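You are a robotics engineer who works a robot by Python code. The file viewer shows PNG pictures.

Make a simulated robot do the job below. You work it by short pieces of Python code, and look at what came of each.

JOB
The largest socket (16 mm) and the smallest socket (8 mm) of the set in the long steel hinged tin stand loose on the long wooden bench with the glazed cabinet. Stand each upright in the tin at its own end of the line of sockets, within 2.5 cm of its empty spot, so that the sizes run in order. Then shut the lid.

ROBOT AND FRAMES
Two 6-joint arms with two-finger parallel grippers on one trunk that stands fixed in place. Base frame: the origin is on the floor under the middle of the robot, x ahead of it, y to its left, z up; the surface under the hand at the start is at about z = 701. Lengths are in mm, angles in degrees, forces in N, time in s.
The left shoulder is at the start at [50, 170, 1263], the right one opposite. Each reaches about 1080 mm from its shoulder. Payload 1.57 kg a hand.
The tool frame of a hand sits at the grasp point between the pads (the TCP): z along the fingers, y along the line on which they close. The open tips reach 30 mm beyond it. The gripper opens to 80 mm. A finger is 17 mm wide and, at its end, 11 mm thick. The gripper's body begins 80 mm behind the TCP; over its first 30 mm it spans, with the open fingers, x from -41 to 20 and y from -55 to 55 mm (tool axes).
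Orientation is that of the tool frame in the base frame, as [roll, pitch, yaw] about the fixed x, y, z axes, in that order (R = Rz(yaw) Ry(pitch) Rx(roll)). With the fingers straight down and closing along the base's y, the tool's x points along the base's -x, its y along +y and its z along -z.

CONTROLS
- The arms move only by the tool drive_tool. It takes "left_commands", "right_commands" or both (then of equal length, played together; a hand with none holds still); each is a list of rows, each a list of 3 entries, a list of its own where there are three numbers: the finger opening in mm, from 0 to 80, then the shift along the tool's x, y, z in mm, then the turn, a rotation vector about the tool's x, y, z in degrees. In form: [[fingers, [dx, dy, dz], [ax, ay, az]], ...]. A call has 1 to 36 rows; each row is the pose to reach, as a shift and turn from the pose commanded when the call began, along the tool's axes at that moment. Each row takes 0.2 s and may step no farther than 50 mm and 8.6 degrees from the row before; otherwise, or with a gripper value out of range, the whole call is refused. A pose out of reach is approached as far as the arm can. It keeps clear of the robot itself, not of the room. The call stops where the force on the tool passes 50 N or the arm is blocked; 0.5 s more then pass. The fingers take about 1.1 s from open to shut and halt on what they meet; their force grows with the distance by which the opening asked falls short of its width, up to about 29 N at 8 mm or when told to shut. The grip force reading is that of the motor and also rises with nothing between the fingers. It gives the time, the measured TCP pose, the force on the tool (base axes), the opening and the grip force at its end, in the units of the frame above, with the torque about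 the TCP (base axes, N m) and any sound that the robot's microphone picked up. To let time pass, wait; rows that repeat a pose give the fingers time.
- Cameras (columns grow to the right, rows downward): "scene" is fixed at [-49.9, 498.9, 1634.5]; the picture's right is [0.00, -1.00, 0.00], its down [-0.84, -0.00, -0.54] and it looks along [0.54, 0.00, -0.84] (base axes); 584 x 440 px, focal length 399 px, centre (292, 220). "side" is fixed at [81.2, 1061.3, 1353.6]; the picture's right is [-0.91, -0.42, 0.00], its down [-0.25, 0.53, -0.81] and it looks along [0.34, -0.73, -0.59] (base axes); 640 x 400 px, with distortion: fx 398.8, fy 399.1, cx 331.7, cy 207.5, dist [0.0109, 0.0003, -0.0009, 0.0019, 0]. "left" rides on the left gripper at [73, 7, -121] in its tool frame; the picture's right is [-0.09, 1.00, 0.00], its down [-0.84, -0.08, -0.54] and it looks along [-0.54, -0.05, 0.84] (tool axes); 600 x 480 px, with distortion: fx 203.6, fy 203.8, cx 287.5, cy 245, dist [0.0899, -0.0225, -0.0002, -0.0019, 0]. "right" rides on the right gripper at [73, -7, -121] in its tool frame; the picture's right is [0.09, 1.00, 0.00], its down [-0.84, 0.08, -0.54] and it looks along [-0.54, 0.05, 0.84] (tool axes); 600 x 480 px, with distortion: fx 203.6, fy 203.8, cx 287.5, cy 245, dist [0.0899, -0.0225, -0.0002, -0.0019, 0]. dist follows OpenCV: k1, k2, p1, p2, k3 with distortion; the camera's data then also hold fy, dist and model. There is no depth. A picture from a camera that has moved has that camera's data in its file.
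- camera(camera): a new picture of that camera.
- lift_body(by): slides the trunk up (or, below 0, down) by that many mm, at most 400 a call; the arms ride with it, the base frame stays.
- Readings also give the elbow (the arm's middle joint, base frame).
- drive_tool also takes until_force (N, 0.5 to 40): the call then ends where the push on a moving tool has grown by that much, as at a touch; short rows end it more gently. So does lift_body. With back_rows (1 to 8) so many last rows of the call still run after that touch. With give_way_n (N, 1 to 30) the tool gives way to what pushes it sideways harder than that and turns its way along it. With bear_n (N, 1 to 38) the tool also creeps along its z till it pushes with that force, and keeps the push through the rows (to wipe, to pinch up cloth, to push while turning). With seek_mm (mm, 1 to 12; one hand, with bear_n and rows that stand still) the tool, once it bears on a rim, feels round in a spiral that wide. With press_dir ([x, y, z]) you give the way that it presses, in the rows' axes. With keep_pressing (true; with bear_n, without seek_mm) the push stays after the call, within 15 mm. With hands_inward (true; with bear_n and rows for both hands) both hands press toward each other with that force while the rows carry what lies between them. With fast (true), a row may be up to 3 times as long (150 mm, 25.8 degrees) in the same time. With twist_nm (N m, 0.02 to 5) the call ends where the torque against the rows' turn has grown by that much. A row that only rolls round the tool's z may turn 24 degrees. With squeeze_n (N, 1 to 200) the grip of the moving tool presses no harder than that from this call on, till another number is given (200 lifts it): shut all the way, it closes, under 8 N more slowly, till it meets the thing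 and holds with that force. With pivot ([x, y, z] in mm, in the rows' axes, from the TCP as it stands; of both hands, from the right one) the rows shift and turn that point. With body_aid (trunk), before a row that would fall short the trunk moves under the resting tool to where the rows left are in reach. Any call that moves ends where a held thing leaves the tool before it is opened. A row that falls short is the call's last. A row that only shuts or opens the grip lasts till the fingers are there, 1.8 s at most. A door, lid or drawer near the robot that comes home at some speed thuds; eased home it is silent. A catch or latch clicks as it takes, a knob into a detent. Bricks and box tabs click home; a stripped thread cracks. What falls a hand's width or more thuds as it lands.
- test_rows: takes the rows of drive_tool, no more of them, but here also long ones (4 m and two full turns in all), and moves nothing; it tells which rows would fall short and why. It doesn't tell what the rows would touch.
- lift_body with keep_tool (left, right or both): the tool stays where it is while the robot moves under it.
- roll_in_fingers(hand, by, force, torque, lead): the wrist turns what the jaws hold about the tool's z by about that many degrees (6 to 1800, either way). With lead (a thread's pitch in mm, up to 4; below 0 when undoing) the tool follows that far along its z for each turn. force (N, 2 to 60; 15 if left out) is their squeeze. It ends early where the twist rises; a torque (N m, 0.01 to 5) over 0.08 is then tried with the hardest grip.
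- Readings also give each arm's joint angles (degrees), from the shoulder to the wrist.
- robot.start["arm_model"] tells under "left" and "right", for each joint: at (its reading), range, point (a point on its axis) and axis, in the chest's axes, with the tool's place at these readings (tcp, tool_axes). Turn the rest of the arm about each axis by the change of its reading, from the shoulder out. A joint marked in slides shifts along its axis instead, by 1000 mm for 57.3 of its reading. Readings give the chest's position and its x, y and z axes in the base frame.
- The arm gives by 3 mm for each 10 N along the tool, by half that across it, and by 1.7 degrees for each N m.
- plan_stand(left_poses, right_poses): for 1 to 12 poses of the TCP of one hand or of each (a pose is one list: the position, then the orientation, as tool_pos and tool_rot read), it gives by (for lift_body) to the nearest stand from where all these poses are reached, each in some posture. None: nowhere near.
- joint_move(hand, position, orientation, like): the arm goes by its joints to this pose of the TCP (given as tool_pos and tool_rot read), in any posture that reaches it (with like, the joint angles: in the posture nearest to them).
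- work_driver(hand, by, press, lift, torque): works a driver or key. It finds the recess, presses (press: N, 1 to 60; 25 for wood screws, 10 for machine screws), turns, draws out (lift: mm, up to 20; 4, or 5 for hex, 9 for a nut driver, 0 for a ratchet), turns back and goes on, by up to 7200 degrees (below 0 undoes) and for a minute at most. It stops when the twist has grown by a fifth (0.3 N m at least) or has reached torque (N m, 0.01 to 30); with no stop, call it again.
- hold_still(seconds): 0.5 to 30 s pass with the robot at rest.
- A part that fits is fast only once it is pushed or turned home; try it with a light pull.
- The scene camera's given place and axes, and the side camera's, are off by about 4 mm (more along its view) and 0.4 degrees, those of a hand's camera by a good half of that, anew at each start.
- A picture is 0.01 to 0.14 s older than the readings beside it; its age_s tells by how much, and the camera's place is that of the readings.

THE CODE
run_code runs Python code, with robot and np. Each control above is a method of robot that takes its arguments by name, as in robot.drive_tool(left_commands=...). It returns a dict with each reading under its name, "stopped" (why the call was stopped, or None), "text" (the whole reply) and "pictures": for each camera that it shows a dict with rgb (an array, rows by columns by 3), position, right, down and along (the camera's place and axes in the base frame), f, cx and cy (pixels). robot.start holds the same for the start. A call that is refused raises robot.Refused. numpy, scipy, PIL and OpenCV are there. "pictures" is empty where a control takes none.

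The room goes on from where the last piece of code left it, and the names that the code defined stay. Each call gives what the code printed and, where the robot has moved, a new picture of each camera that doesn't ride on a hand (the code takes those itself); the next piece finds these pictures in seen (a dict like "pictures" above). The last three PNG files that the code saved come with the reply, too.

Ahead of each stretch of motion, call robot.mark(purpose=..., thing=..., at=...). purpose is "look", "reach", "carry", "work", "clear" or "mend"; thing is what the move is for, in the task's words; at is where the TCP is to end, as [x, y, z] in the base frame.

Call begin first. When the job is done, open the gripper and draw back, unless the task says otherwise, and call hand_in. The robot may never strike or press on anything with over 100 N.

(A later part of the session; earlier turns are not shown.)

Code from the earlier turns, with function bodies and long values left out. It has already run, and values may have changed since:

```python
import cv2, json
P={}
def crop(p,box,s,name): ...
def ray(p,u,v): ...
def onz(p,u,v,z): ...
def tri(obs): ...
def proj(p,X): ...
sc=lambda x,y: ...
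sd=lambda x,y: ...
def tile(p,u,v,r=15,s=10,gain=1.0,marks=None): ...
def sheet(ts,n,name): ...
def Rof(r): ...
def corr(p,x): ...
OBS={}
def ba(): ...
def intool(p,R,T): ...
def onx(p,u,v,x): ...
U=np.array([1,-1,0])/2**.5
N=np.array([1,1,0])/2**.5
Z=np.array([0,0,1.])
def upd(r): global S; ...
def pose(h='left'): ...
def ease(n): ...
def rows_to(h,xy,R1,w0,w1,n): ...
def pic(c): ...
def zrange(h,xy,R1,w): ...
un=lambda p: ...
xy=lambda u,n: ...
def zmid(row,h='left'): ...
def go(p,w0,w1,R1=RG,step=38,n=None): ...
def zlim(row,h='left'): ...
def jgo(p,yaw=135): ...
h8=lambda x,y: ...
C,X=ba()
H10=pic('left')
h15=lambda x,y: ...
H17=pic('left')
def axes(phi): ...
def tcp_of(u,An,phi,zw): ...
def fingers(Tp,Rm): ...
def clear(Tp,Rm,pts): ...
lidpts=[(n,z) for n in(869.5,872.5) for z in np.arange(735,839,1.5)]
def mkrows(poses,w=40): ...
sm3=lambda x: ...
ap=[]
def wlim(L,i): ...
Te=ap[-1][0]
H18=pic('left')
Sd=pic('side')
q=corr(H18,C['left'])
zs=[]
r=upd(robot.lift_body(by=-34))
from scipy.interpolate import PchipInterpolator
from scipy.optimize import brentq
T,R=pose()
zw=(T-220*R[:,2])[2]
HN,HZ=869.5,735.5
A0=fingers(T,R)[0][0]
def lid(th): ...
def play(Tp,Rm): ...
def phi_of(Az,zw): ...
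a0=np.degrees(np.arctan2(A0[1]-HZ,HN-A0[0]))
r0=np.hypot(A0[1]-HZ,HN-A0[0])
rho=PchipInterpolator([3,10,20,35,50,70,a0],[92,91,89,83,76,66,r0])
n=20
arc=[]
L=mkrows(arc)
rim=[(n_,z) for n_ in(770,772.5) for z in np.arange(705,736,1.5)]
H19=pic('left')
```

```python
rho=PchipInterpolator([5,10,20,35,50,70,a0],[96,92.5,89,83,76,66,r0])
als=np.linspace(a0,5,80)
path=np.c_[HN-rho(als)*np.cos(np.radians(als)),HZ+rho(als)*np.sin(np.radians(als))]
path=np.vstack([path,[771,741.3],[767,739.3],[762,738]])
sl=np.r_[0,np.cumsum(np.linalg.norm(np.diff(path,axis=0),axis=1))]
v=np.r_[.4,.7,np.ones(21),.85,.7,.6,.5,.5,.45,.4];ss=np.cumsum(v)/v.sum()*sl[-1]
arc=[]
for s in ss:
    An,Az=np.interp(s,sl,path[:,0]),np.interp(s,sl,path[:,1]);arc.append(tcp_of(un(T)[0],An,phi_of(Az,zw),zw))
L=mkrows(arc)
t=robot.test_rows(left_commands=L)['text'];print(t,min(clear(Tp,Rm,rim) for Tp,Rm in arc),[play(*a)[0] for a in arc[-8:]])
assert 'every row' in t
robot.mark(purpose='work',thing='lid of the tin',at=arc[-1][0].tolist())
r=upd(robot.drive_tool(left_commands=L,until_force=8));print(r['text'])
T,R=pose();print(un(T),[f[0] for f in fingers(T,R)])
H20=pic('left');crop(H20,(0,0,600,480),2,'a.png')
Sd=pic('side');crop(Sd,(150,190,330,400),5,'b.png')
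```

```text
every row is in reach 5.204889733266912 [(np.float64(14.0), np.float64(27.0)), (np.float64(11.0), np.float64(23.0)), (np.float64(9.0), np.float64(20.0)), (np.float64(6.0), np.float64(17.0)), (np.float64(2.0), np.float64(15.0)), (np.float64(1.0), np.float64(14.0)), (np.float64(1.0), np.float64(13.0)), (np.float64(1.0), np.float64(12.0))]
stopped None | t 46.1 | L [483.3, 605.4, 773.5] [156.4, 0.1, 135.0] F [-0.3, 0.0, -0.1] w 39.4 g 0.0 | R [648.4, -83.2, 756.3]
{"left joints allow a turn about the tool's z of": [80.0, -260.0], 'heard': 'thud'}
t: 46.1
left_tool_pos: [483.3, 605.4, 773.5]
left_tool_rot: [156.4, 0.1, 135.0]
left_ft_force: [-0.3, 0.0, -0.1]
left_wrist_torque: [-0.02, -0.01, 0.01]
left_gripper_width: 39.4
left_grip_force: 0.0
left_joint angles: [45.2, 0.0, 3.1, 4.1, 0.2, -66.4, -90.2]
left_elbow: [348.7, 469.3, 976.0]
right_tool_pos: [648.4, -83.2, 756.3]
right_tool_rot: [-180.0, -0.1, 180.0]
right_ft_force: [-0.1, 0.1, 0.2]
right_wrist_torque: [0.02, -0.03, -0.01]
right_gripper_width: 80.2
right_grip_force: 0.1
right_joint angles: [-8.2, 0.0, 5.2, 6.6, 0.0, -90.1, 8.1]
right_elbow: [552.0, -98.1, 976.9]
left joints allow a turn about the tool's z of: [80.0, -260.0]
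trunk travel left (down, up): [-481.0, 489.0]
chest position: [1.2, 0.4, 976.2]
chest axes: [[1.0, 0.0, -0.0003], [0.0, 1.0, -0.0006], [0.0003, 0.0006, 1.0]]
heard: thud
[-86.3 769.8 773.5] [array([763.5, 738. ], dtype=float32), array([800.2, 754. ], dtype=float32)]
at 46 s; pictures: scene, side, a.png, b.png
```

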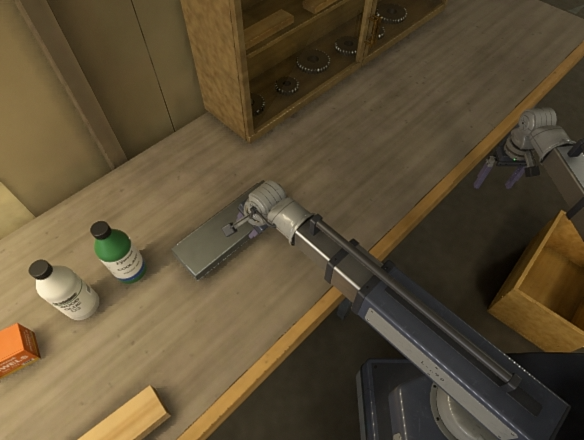

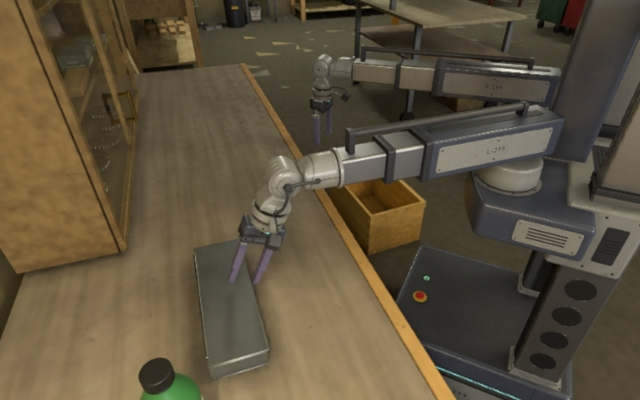

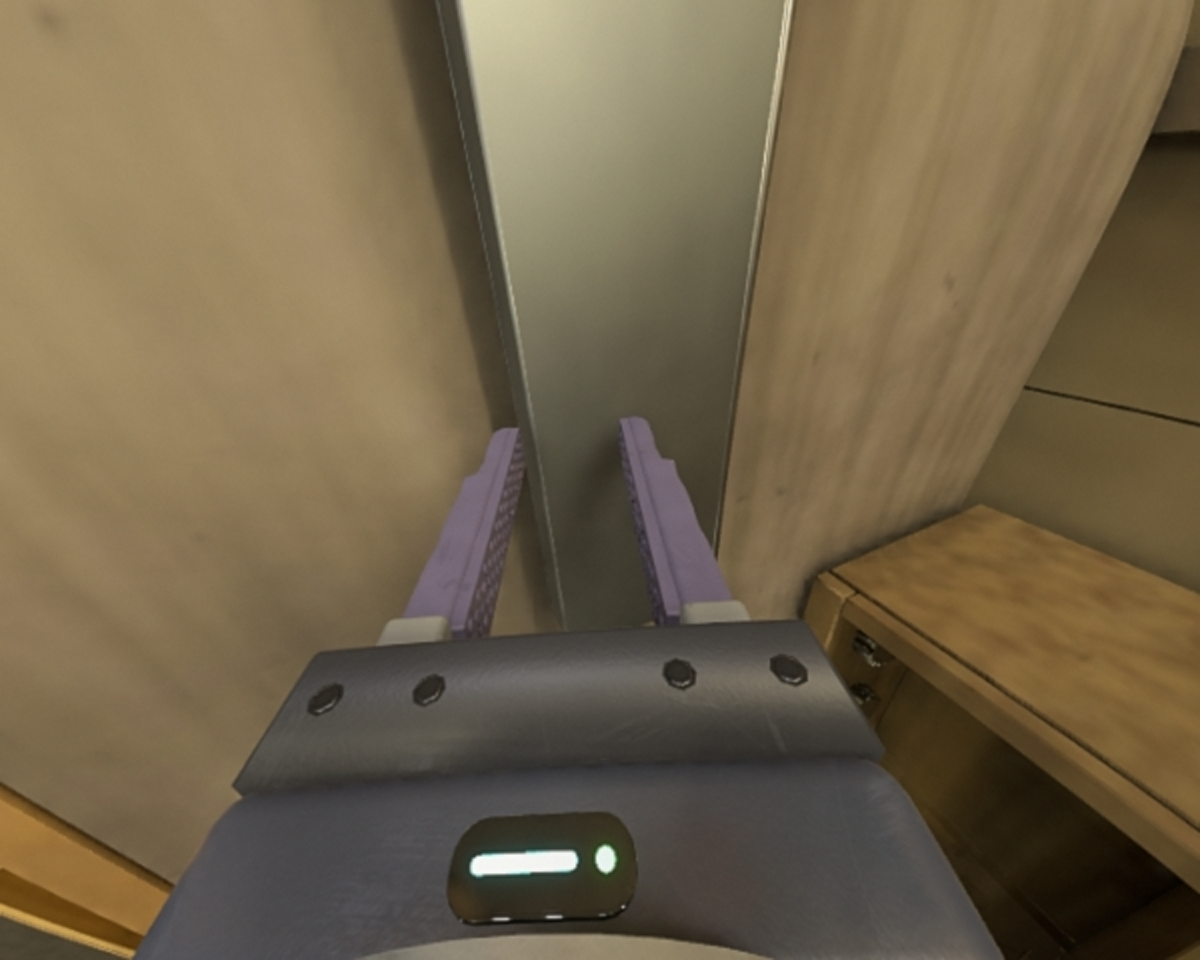

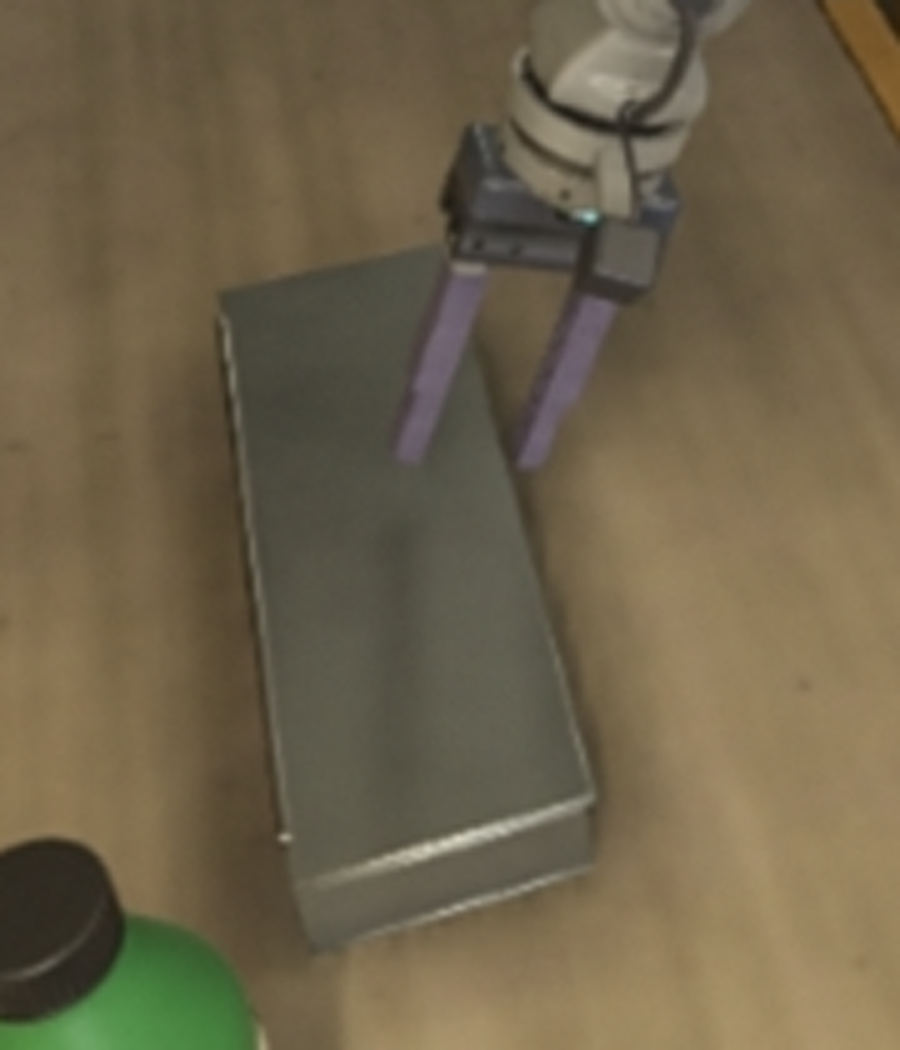

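```python
robot.mark(purpose='clear',thing='lid of the tin',at=[T[0],T[1],T[2]+150])
upd(robot.lift_body(by=150))
Sd=pic('side');Sc=pic('scene');H21=pic('left')
ts=[]
for now,was in((Sd,P['side']),(Sc,P['scene'])):
    for k in('rim front near','rim back near'):
        u,v=proj(corr(now,C[now['cam']]),X[k])[0]
        ts+=[tile(was,u,v,18,8,1.4),tile(now,u,v,18,8,1.4)]
sheet(ts,4,'a.png');crop(H21,(120,0,480,330),3,'b.png')
# lid's front edge from the two hand views
o,d=ray(corr(H20,C['left']),514/2,300/2);print(un(o+d*(738-o[2])/d[2]))
```

```text
stopped None | t 48.4 | L [483.1, 603.9, 922.5] [156.5, 0.1, 135.1] F [0.2, 0.0, 0.6] w 39.4 g 0.1 | R [647.9, -83.0, 905.3]
[-137.9  769.4  738. ]
at 48 s; pictures: scene, side, a.png, b.png
```

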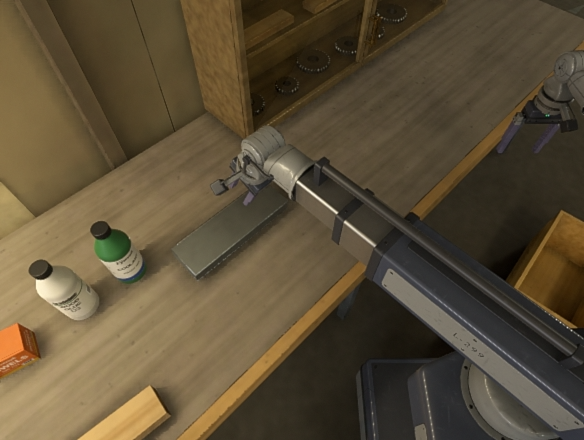

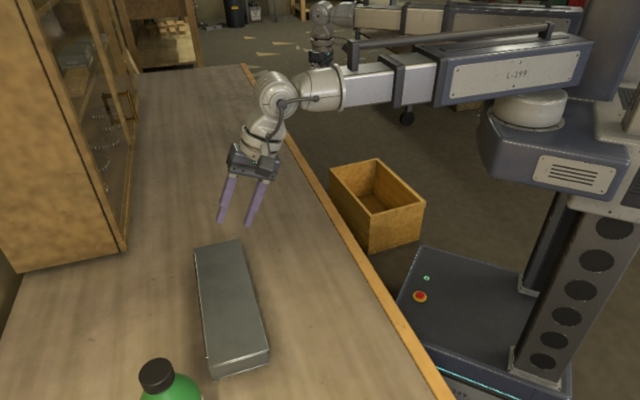

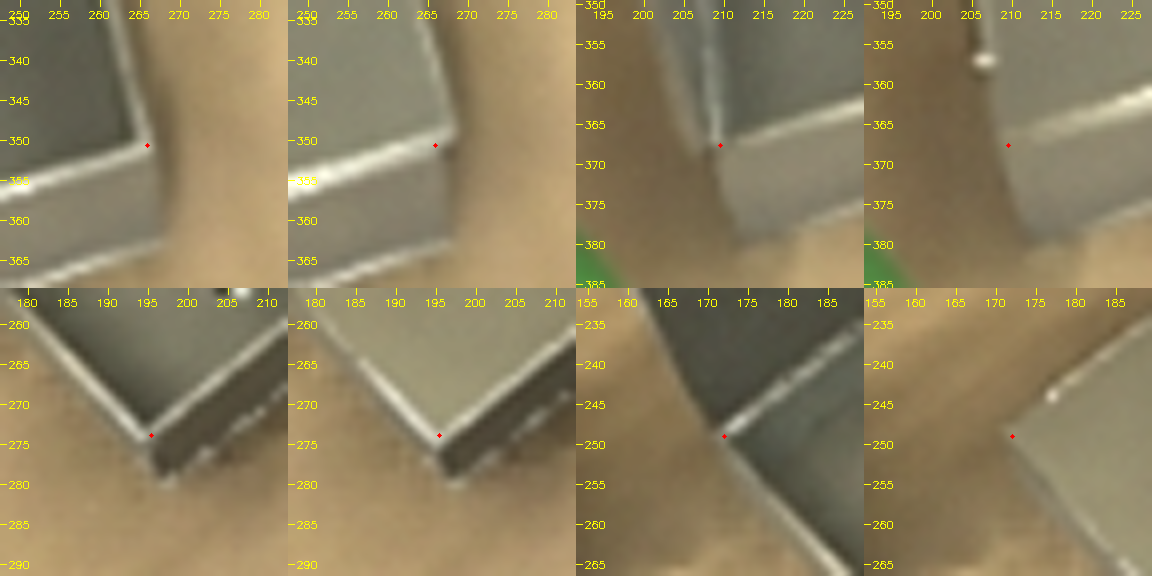

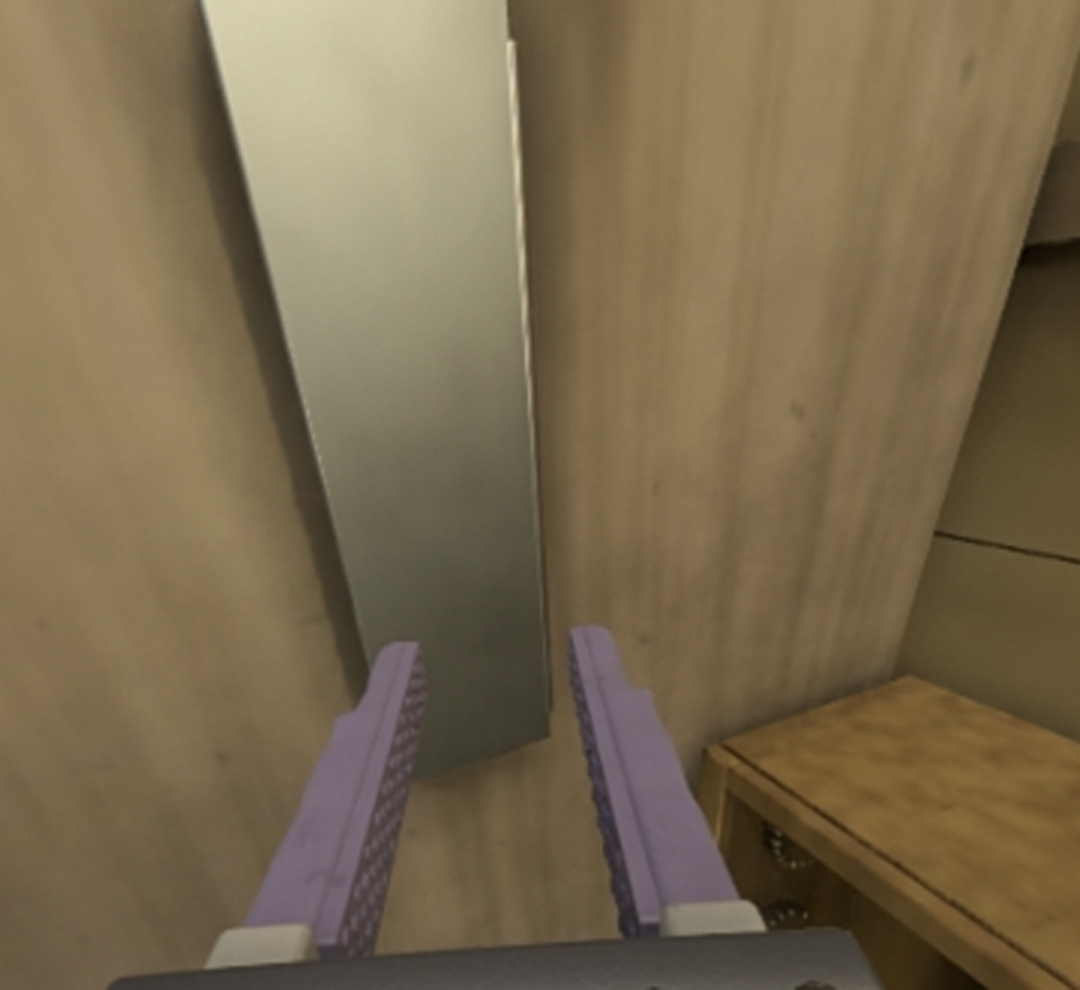

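Request:
hand_in()

```text
Handed in.
```

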